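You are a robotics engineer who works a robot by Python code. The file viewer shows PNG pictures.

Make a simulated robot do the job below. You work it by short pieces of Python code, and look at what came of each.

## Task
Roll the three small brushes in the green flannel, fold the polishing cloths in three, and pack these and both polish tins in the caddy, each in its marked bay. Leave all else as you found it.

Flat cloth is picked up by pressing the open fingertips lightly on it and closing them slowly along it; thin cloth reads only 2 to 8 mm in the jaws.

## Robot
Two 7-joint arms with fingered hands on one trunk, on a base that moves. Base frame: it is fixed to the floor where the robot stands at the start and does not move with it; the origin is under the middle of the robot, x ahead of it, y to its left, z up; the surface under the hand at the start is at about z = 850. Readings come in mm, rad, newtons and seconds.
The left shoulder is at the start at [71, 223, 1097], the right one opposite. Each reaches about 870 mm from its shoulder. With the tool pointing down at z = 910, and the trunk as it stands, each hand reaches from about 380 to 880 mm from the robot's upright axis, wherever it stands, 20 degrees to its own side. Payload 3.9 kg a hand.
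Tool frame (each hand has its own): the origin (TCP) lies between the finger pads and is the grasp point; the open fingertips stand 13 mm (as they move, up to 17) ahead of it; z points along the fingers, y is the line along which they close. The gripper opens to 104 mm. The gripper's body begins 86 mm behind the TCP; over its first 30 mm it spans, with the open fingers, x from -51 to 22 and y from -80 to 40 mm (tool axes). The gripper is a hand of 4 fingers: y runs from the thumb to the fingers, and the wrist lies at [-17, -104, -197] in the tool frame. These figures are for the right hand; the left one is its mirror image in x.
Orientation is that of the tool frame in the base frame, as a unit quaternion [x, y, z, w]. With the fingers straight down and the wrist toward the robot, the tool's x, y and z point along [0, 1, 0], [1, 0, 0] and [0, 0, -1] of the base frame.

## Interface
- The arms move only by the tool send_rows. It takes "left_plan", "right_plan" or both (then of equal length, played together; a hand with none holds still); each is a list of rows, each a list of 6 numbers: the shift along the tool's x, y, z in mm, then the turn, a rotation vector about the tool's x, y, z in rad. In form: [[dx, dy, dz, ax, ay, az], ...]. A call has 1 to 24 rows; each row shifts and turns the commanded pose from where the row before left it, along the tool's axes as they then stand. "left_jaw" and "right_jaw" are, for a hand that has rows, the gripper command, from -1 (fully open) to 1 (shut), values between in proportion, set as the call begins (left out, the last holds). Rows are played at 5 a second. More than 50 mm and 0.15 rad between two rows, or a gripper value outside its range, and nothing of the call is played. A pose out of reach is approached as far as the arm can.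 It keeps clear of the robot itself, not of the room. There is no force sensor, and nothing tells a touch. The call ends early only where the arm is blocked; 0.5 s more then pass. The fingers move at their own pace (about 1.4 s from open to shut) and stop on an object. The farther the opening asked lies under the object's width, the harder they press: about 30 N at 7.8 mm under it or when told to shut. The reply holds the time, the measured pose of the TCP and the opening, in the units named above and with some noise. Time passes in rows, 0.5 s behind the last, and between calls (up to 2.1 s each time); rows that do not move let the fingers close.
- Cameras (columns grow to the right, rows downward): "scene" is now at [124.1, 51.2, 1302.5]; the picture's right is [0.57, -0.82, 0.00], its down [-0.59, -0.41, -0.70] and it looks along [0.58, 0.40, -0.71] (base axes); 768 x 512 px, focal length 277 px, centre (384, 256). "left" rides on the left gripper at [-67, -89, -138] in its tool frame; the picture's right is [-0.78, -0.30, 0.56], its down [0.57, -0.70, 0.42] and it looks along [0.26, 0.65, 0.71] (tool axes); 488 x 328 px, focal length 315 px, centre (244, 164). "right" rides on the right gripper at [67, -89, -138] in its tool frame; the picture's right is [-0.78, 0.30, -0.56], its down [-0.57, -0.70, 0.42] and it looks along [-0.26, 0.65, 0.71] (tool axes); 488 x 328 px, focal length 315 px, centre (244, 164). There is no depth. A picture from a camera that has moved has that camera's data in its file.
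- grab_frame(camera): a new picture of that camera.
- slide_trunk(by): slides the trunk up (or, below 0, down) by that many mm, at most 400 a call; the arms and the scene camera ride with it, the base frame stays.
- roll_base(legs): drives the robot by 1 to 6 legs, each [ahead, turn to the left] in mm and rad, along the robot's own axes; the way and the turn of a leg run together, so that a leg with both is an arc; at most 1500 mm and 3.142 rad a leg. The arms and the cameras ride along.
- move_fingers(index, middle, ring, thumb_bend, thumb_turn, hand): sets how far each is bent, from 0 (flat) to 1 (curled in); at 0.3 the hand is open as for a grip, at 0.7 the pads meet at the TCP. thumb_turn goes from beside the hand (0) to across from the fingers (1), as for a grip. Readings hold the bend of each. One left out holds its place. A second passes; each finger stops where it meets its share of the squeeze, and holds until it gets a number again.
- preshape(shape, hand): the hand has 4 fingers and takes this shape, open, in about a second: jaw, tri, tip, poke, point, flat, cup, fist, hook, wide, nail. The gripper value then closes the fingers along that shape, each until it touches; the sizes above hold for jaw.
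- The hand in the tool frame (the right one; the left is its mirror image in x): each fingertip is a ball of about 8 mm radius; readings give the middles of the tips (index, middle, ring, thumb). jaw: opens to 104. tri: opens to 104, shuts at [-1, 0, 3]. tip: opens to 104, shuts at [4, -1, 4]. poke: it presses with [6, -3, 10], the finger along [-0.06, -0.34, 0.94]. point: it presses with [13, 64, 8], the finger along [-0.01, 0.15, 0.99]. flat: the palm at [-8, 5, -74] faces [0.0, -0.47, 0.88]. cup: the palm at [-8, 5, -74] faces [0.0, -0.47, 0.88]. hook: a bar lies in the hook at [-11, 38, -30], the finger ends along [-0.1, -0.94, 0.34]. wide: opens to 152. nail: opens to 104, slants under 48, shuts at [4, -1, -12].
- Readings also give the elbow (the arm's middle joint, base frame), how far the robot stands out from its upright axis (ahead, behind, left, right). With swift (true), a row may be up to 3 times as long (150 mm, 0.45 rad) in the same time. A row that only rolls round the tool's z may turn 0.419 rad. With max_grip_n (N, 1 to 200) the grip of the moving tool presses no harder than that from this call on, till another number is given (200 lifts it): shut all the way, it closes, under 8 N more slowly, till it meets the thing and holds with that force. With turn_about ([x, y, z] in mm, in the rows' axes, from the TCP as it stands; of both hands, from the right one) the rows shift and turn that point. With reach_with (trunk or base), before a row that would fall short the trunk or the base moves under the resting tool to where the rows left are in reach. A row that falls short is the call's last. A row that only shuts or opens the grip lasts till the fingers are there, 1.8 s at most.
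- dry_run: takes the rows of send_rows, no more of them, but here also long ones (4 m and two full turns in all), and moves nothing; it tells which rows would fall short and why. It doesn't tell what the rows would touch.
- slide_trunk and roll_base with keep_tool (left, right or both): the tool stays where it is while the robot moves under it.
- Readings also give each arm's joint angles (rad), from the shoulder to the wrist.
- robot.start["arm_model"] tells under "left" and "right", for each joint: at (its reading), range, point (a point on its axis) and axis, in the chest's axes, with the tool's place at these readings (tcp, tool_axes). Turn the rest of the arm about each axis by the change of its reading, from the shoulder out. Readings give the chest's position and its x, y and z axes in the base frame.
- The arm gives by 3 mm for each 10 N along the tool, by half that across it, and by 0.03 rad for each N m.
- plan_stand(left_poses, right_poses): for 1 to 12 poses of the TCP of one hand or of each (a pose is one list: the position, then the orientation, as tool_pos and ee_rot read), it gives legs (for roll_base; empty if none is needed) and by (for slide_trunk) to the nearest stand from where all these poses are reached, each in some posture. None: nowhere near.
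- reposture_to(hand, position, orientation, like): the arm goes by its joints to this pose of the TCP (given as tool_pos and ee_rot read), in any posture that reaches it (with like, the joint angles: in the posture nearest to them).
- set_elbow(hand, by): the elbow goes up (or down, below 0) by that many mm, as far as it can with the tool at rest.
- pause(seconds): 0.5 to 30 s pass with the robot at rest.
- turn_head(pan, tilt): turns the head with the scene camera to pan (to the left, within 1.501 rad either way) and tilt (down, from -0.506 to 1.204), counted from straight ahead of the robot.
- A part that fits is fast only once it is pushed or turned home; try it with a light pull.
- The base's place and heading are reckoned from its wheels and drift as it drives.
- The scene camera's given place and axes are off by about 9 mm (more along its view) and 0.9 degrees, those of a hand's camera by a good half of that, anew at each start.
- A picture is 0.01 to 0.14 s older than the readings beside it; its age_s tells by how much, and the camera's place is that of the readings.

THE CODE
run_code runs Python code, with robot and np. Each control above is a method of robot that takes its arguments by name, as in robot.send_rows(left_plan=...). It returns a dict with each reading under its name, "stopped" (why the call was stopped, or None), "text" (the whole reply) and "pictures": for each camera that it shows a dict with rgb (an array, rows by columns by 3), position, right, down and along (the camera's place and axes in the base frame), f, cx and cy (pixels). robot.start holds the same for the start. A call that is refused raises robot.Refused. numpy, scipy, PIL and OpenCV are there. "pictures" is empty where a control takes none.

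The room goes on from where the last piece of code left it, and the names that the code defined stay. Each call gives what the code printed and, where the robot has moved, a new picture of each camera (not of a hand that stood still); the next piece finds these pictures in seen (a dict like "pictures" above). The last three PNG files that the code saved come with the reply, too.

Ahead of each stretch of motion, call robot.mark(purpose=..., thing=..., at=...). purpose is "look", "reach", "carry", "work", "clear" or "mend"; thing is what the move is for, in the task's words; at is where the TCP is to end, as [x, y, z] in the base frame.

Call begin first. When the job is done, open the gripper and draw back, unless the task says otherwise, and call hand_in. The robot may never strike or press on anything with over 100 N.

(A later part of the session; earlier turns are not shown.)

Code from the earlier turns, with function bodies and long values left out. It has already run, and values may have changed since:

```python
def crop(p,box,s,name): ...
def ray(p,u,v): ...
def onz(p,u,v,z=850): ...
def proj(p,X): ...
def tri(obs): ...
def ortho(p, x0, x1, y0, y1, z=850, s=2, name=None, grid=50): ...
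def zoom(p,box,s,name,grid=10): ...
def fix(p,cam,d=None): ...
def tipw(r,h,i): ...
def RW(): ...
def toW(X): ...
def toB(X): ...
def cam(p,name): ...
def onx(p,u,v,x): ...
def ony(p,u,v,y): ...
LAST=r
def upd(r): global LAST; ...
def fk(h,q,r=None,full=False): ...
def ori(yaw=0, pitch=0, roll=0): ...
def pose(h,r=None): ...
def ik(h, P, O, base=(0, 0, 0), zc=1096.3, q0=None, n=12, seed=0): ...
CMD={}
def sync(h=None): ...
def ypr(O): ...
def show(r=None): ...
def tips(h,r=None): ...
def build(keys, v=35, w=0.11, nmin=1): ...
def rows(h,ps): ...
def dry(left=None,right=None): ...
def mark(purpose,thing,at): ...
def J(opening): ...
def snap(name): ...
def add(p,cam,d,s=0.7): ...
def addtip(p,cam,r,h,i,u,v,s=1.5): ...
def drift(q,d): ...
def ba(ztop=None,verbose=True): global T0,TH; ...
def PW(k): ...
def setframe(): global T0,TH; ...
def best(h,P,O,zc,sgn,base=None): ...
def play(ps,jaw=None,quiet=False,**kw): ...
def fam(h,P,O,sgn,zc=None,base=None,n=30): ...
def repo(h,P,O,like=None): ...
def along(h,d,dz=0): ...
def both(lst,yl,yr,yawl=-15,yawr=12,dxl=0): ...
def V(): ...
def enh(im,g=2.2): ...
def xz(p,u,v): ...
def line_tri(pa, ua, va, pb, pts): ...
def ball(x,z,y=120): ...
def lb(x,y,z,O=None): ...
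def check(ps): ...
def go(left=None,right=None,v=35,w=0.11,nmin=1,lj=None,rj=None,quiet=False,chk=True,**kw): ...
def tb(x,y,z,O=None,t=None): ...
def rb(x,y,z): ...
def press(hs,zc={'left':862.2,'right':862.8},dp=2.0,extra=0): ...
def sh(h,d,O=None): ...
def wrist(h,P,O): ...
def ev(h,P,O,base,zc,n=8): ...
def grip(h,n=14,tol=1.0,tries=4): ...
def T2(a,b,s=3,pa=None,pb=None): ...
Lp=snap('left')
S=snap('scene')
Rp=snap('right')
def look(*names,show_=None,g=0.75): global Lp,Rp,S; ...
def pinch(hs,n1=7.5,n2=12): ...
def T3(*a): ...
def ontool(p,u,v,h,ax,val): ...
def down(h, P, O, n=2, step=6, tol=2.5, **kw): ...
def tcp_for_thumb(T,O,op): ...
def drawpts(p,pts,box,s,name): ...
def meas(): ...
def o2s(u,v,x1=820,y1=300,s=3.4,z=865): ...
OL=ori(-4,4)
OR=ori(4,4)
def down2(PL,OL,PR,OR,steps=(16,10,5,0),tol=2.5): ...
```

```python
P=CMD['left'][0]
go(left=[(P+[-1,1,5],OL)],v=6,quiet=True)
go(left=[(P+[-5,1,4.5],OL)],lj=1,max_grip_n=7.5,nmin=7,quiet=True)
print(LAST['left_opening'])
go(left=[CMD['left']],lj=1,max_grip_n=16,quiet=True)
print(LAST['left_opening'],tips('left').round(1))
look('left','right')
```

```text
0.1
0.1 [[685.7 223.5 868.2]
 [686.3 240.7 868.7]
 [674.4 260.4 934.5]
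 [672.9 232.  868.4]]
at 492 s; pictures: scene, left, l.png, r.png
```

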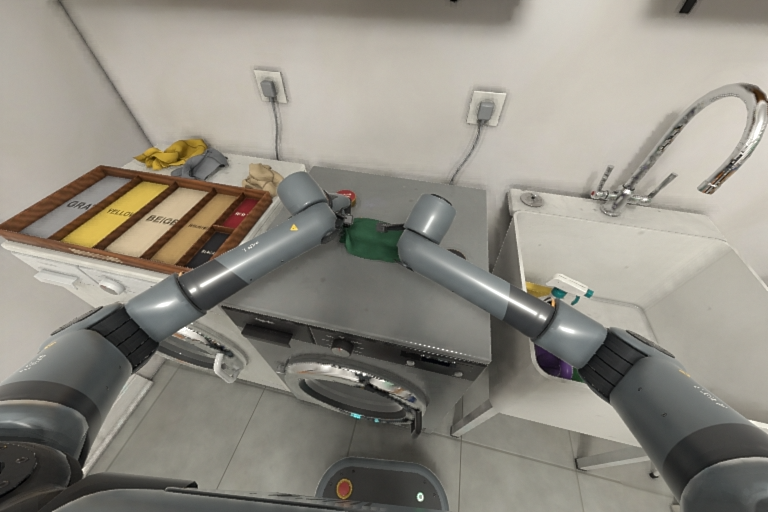

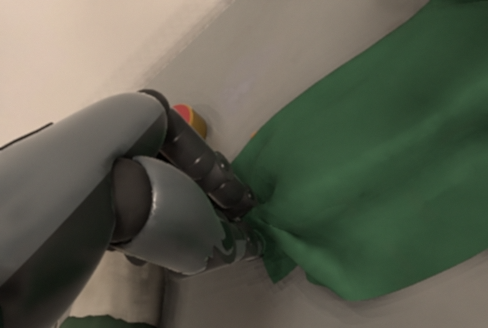

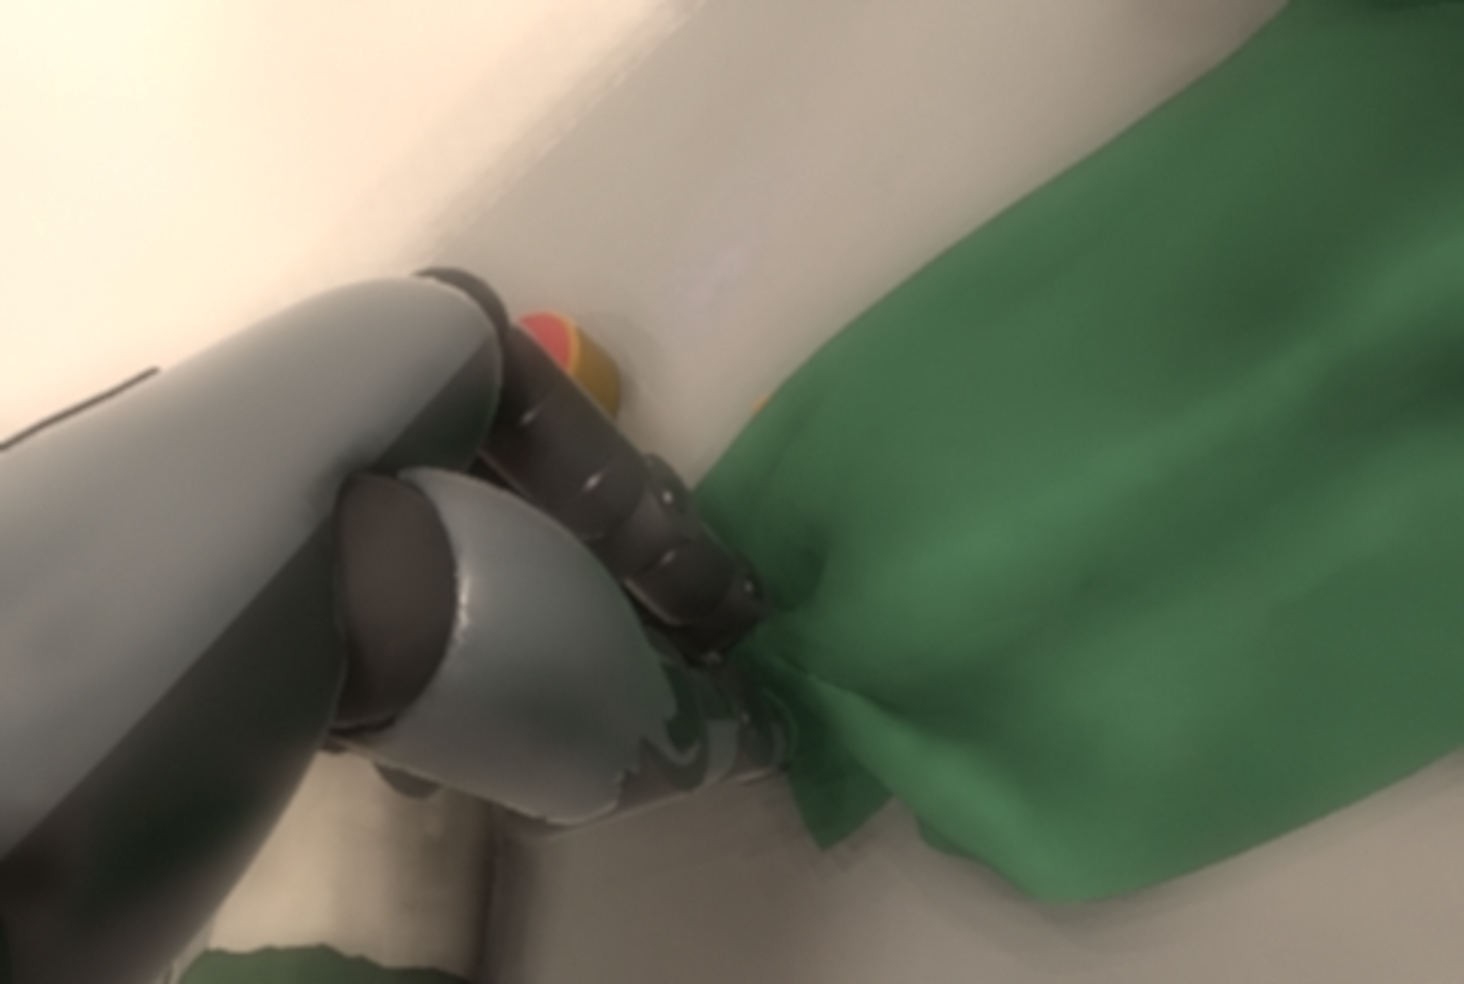

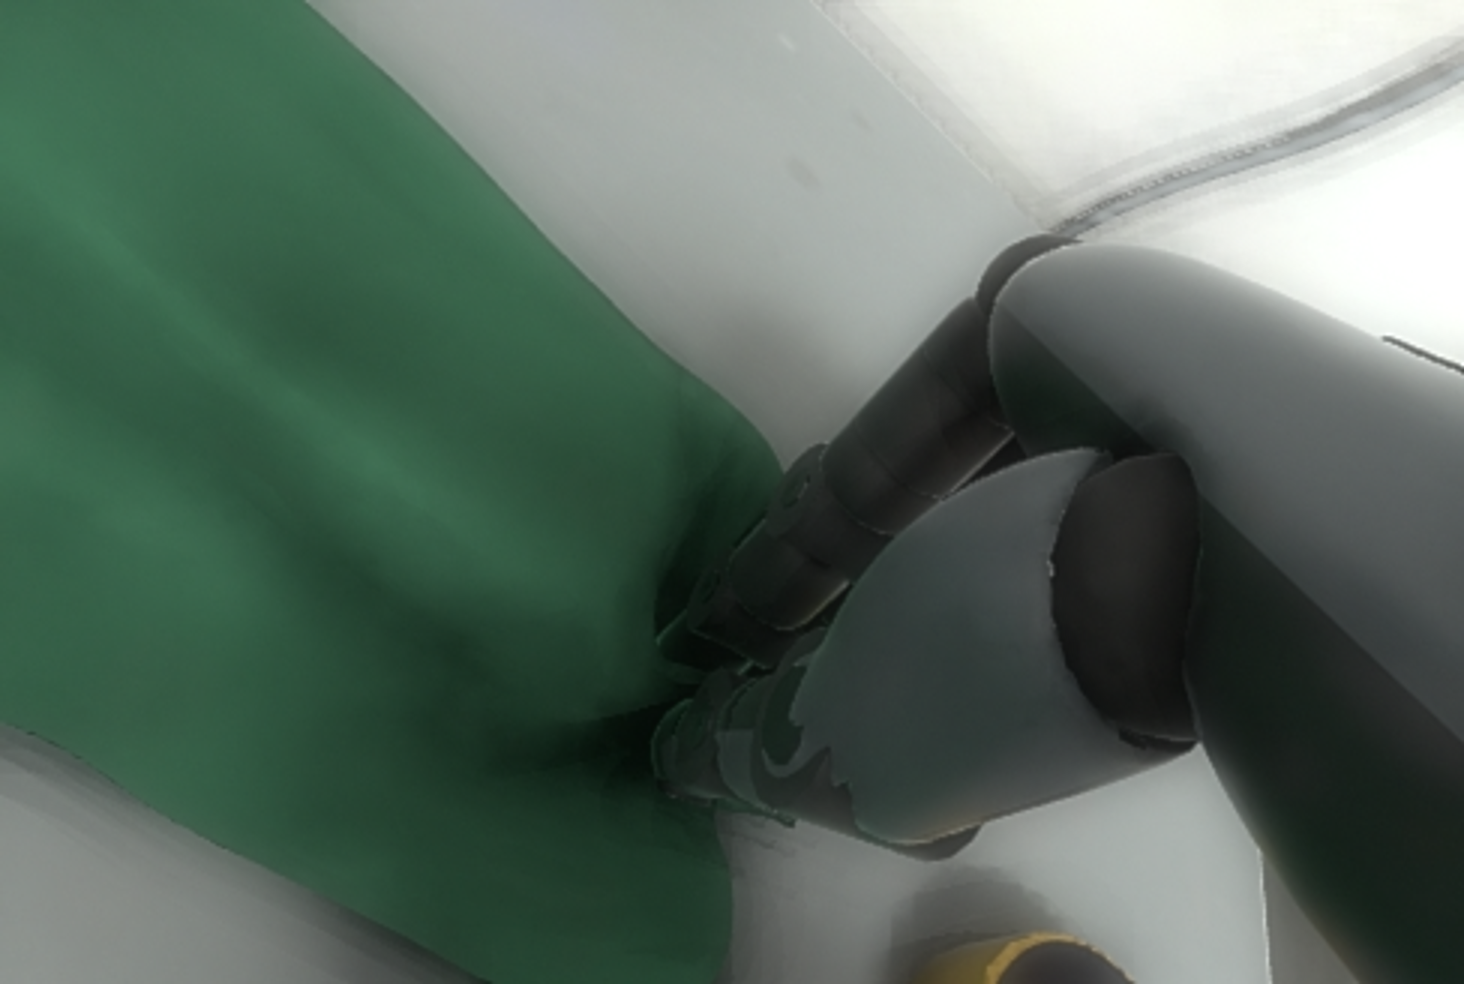

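```python
for z in (858,864,870): print(z,onz(Lp,756/3,408/3,z).round(1))
mark('carry','rolled green flannel to the BRUSHES bay',[619,615,885])
go(left=[([684,229,902],OL)],right=[([680,40,902],OR)],v=8)
look('left','right','scene')
zoom(S,(330,195,430,275),11,'z2.png',grid=10)
```

```text
858 [756.  202.3 858. ]
864 [748.8 200.9 864. ]
870 [741.6 199.6 870. ]
left [684.1 230.8 901.9] ypr [-3.9  3.9  0.2] err [ 0.1  1.8 -0.1] open 0.1 tri bend [0.7, 0.71, 1.0, 0.7, 1.0] 
    q [ 0.66  0.77 -0.71  1.77  0.57 -1.16  0.7 ] elb [ 261.  412. 1026.]
right [680.3  40.3 899.8] ypr [ 4.3  3.6 -0. ] err [ 0.3  0.3 -2.2] open 0.0 jaw bend [0.7, 0.7, 0.72, 0.7, 1.0] 
    q [ 0.78  0.49 -0.9   1.72  0.28 -1.45  1.14] elb [ 387. -272. 1010.]
t 493.1 base [49. -9.] 0.127 chest z 1177.3
at 495 s; pictures: scene, right, left, l.png, r.png, z2.png
```

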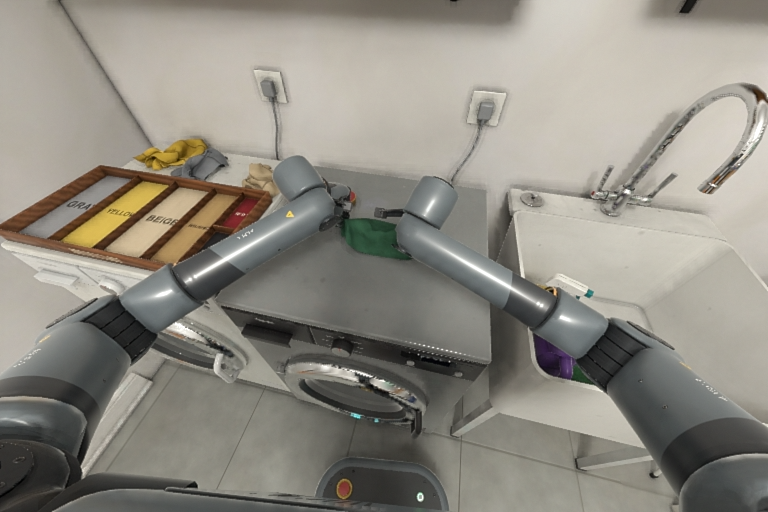

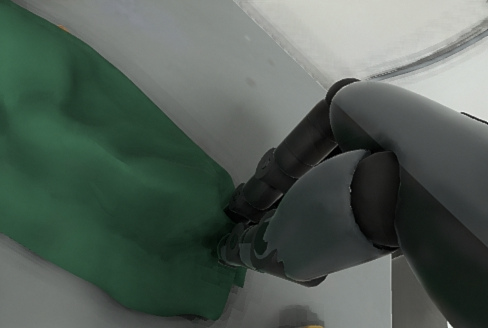

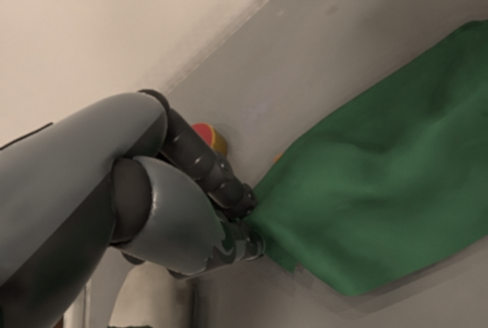

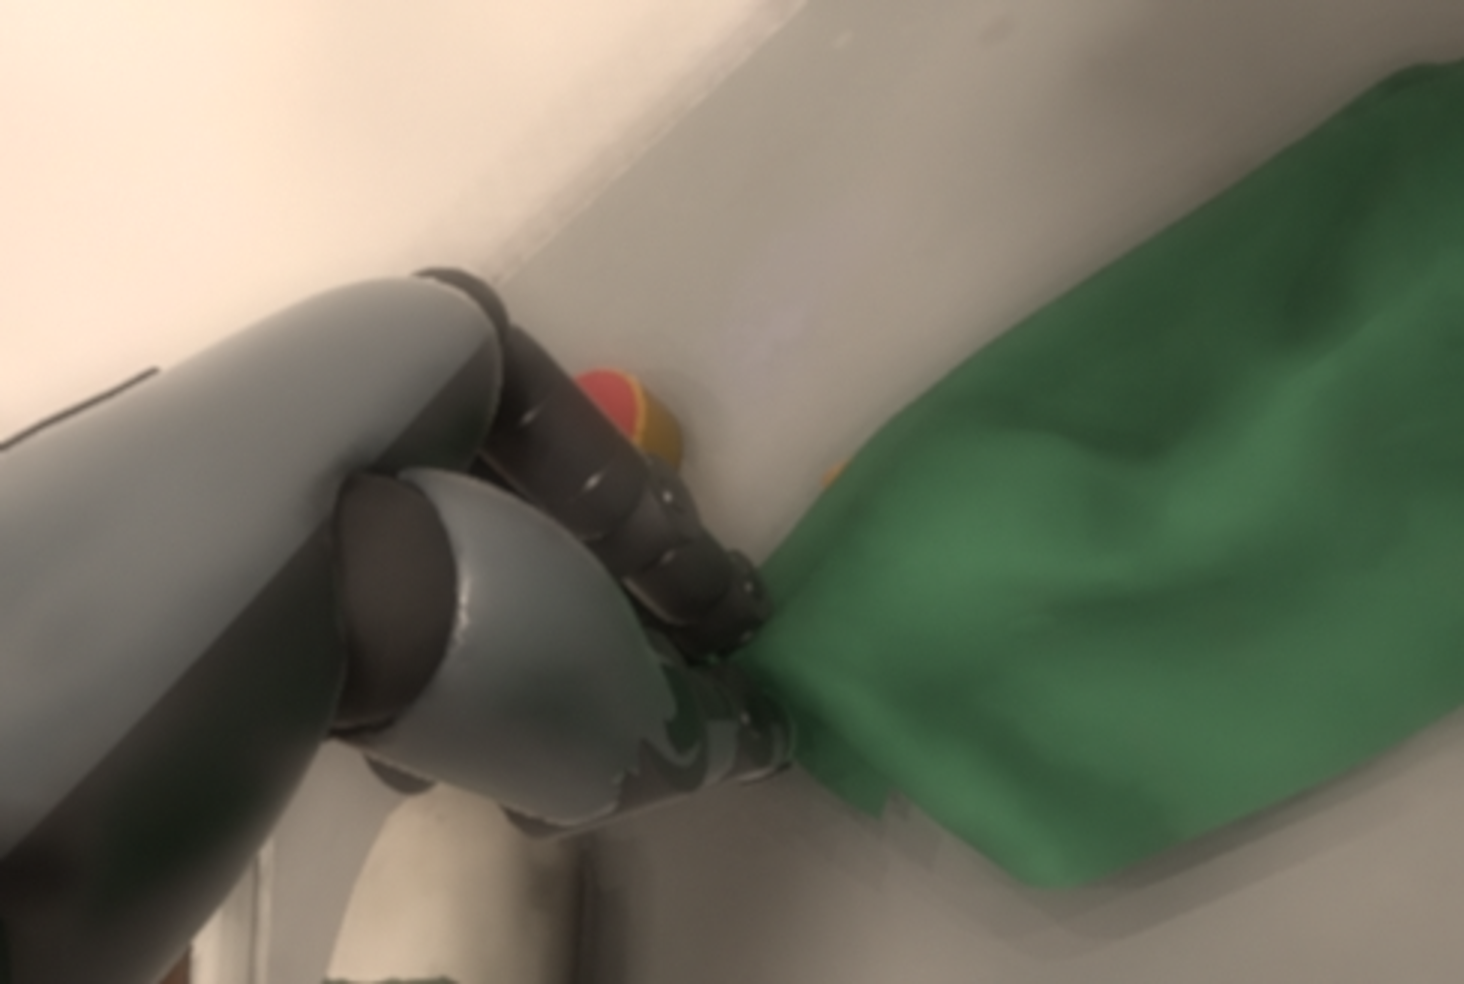

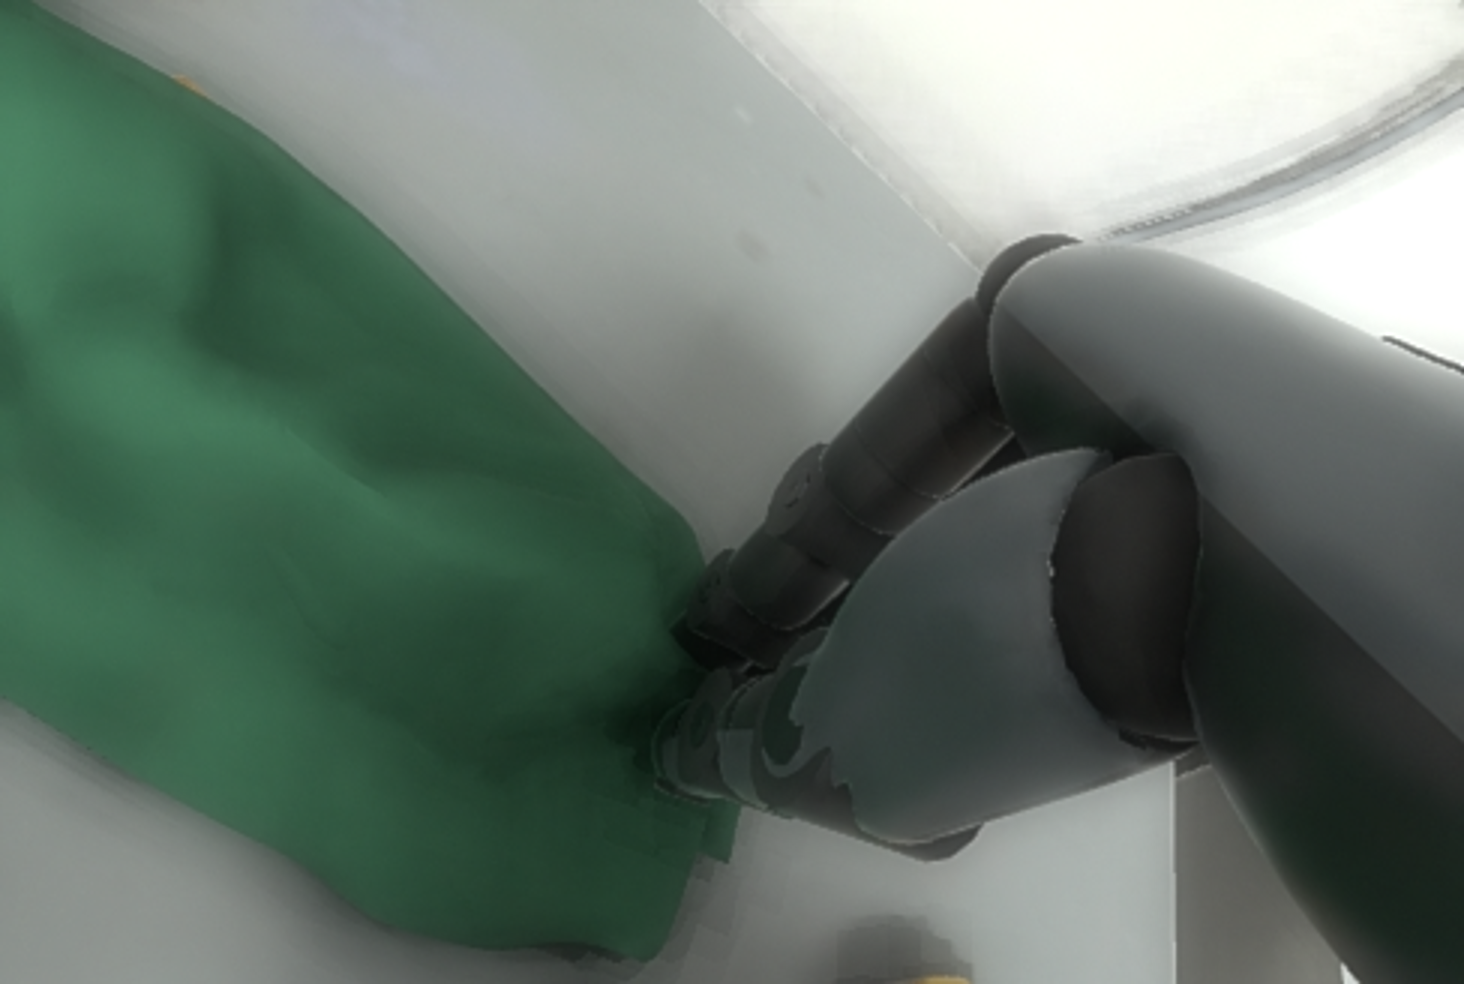

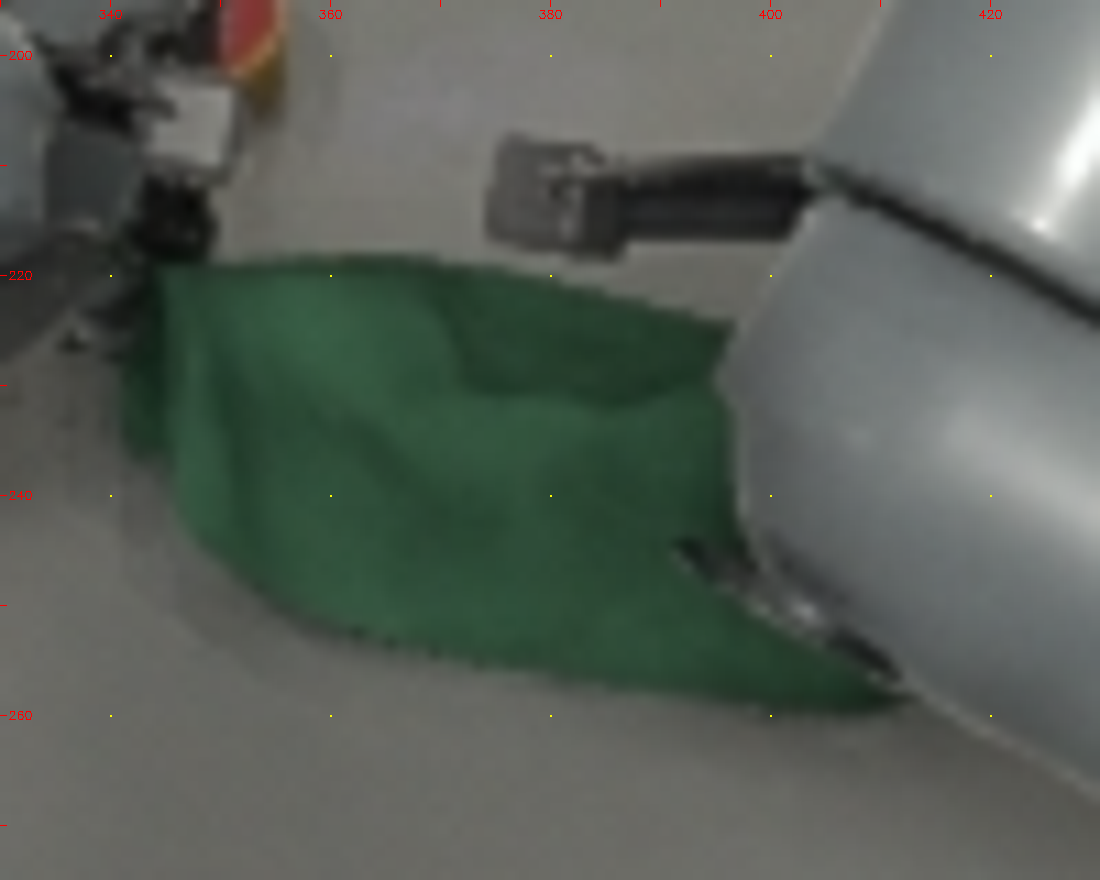

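```python
T2((178,79),(827,477))
go(left=[([690,228,934],OL)],right=[([686,41,935],OR)],v=8)
look('left','right','scene')
zoom(S,(330,190,430,270),11,'z2.png',grid=10)
```

```text
[746.6 202.4 863.9] [[-0.5, 0.6], [-0.4, -0.5]]
left [690.5 230.7 933.7] ypr [-3.9  3.9  0.2] err [ 0.5  2.7 -0.3] open 0.1 tri bend [0.7, 0.71, 1.0, 0.7, 1.0] 
    q [ 0.72  0.78 -0.68  1.77  0.62 -1.22  0.69] elb [ 272.  414. 1038.]
right [687.7  43.  931.7] ypr [ 4.2  3.6 -0.1] err [ 1.7  2.  -3.3] open 0.0 jaw bend [0.69, 0.7, 0.72, 0.7, 1.0] 
    q [ 0.83  0.49 -0.86  1.72  0.33 -1.51  1.11] elb [ 398. -269. 1020.]
t 496.4 base [49. -9.] 0.127 chest z 1177.3
at 501 s; pictures: scene, right, left, l.png, r.png, z2.png
```

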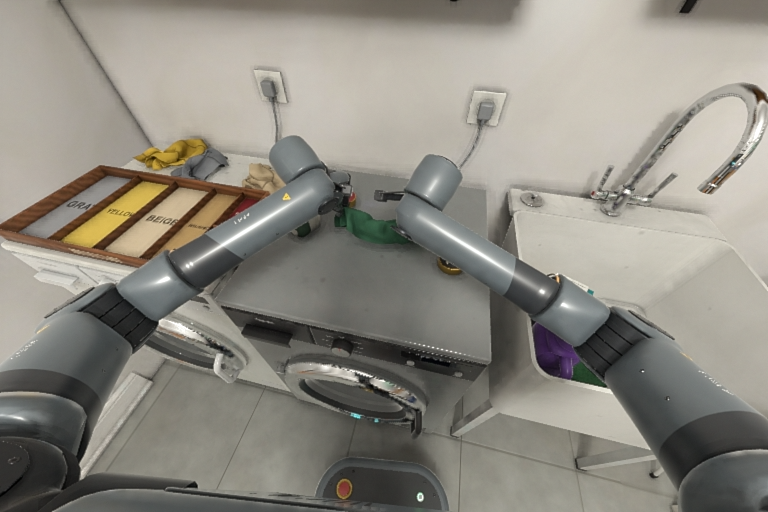

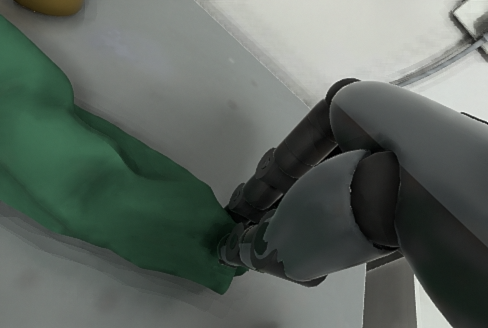

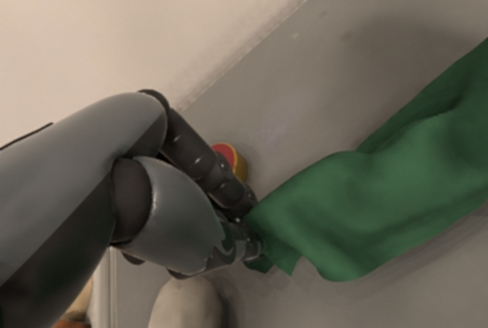

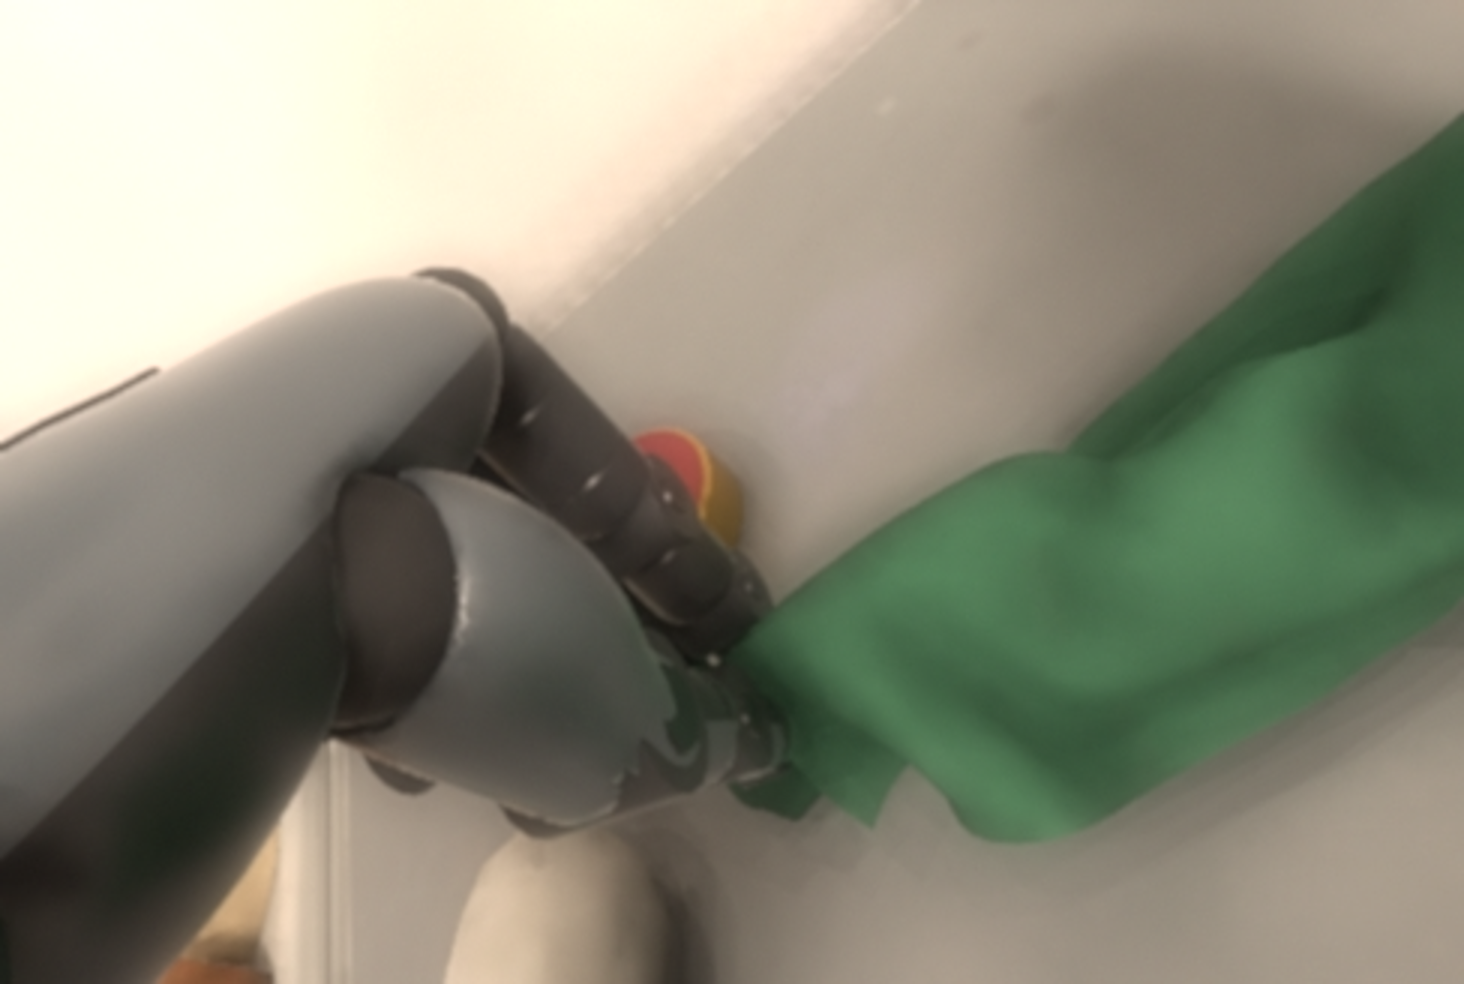

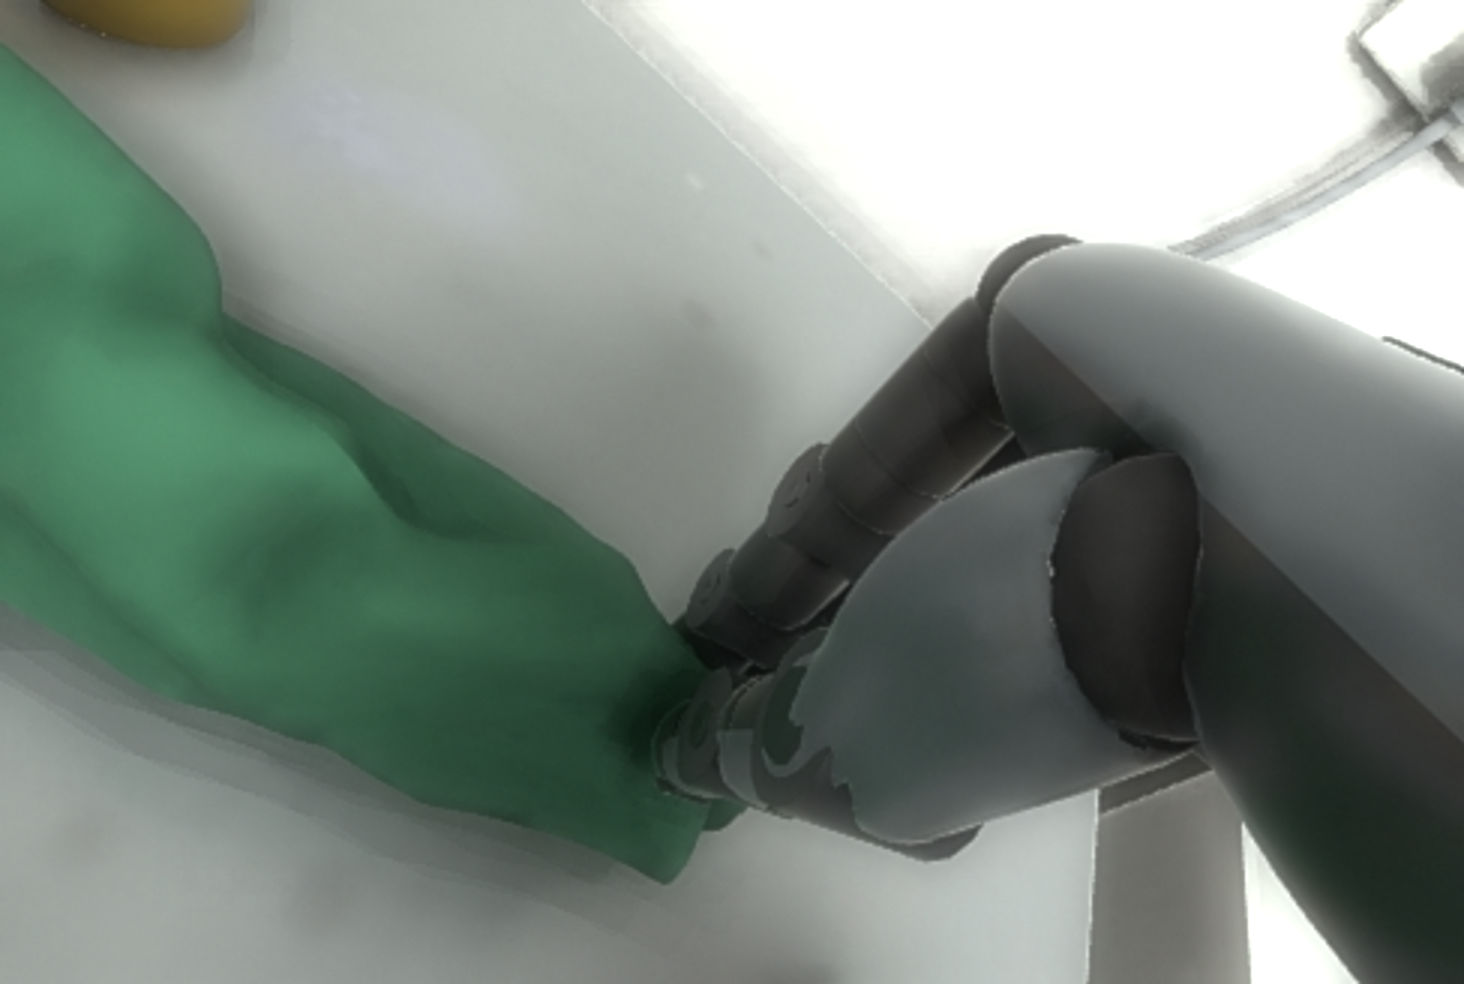

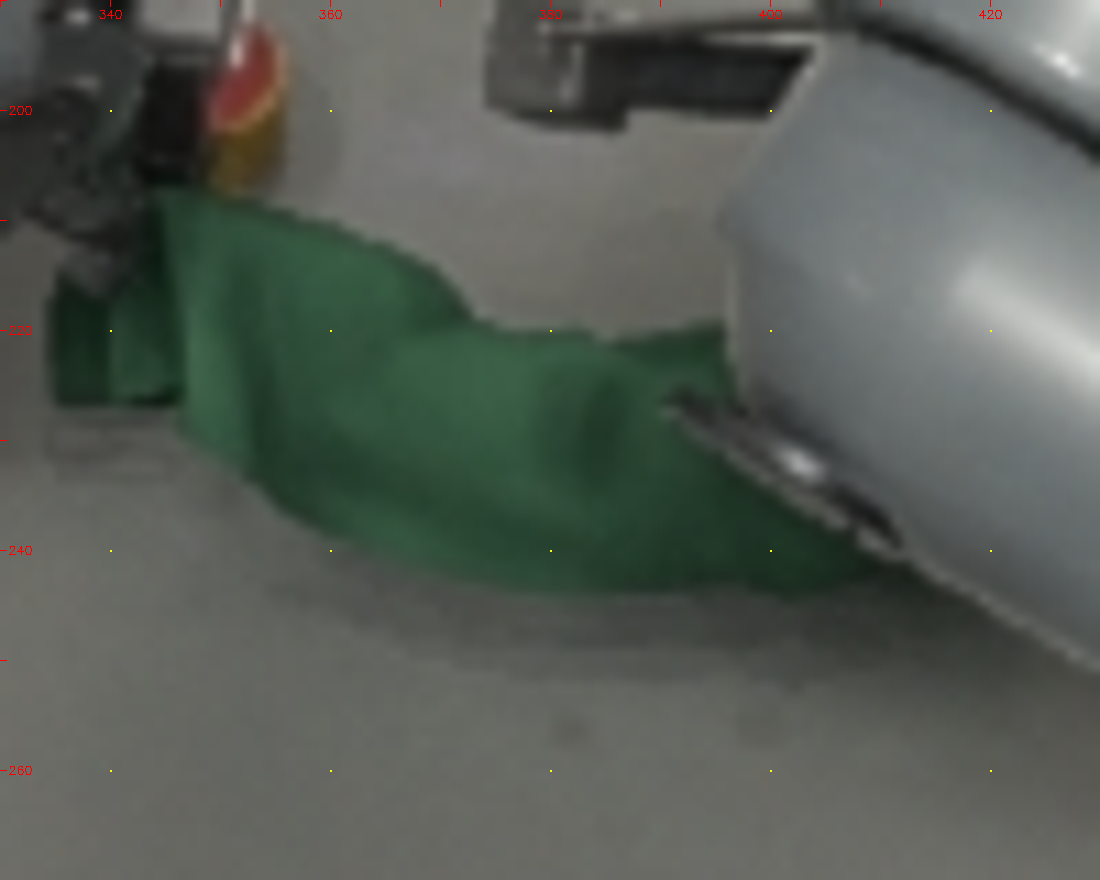

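```python
look('left','right','scene',show_=[]) if False else None
print('dark piece',tri([(S,335,226.6),(Lp,735/3,795/3)]),tri([(S,335,226.6),(Lp,797/3,821/3)]))
print('A',tri([(S,340.3,226.5),(Lp,873/3,826/3)]))
print('kink',T2((222,315),(1072,452)))
print('bump',T2((355,440),(1270,355)))
for z in (864,872): print(z,[onz(Rp,u/3,v/3,z).round(0)[:2] for u,v in ((240,322),(400,415),(540,505),(625,555))])
zoom(Lp,(215,190,345,300),9,'z.png',grid=10)
```

```text
dark piece (array([723.14060199, 275.55915265, 842.81232106]), [array([-2.1, -1.4]), array([ 7.7, -1.9])]) (array([694.75594597, 257.00293054, 867.08618742]), [array([-0.1, -0. ]), array([ 0.2, -0.1])])
A (array([668.408313  , 229.62763003, 896.7313127 ]), [array([0.2, 0.1]), array([-0.8,  0.5])])
[698.4 153.  916. ] [[0.8, -0.9], [0.7, 0.8]]
kink [698.38133326 152.96162596 915.96047867]
[683.1 120.5 928.7] [[-1.5, 1.7], [-1.5, -1.7]]
bump [683.06878946 120.5026603  928.67353154]
864 [array([737., 166.]), array([744., 125.]), array([748.,  83.]), array([752.,  56.])]
872 [array([731., 164.]), array([738., 124.]), array([742.,  84.]), array([746.,  58.])]
at 501 s; pictures: z.png
```

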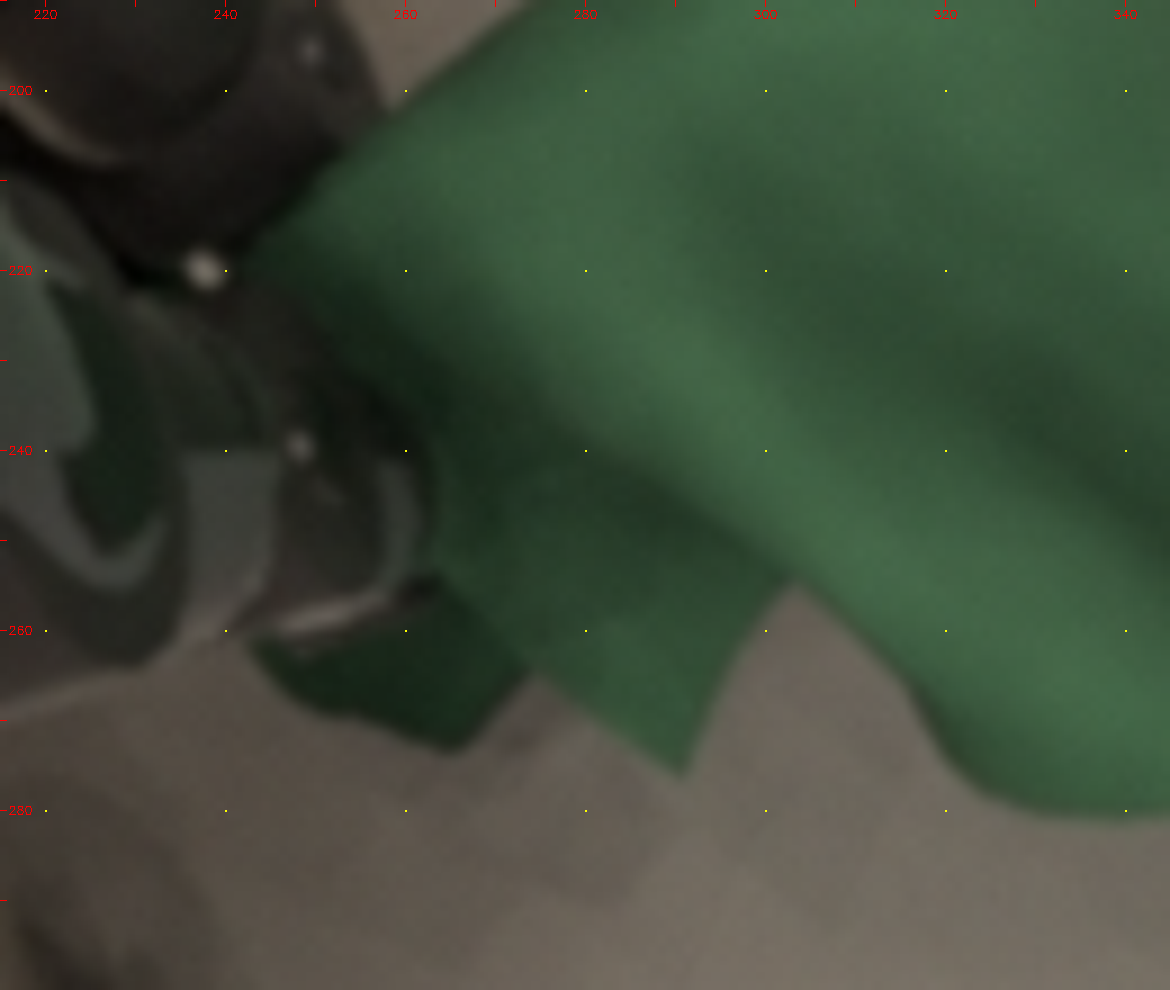

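```python
go(left=[([700,227,972],OL)],right=[([698,41,974],OR)],v=8)
look('left','right','scene')
zoom(S,(325,180,425,260),11,'z2.png',grid=10)
```

```text
left [699.2 227.9 970.5] ypr [-3.9  3.9  0.2] err [-0.8  0.9 -1.5] open 0.1 tri bend [0.7, 0.71, 1.0, 0.7, 1.0] 
    q [ 0.8   0.78 -0.67  1.76  0.69 -1.27  0.68] elb [ 289.  409. 1058.]
right [699.2  42.2 972.2] ypr [4.3 3.7 0. ] err [ 1.2  1.2 -1.8] open 0.0 jaw bend [0.69, 0.7, 0.72, 0.7, 1.0] 
    q [ 0.91  0.49 -0.82  1.71  0.39 -1.56  1.08] elb [ 411. -261. 1040.]
t 504.7 base [49. -9.] 0.127 chest z 1176.9
at 509 s; pictures: scene, right, left, l.png, r.png, z2.png
```

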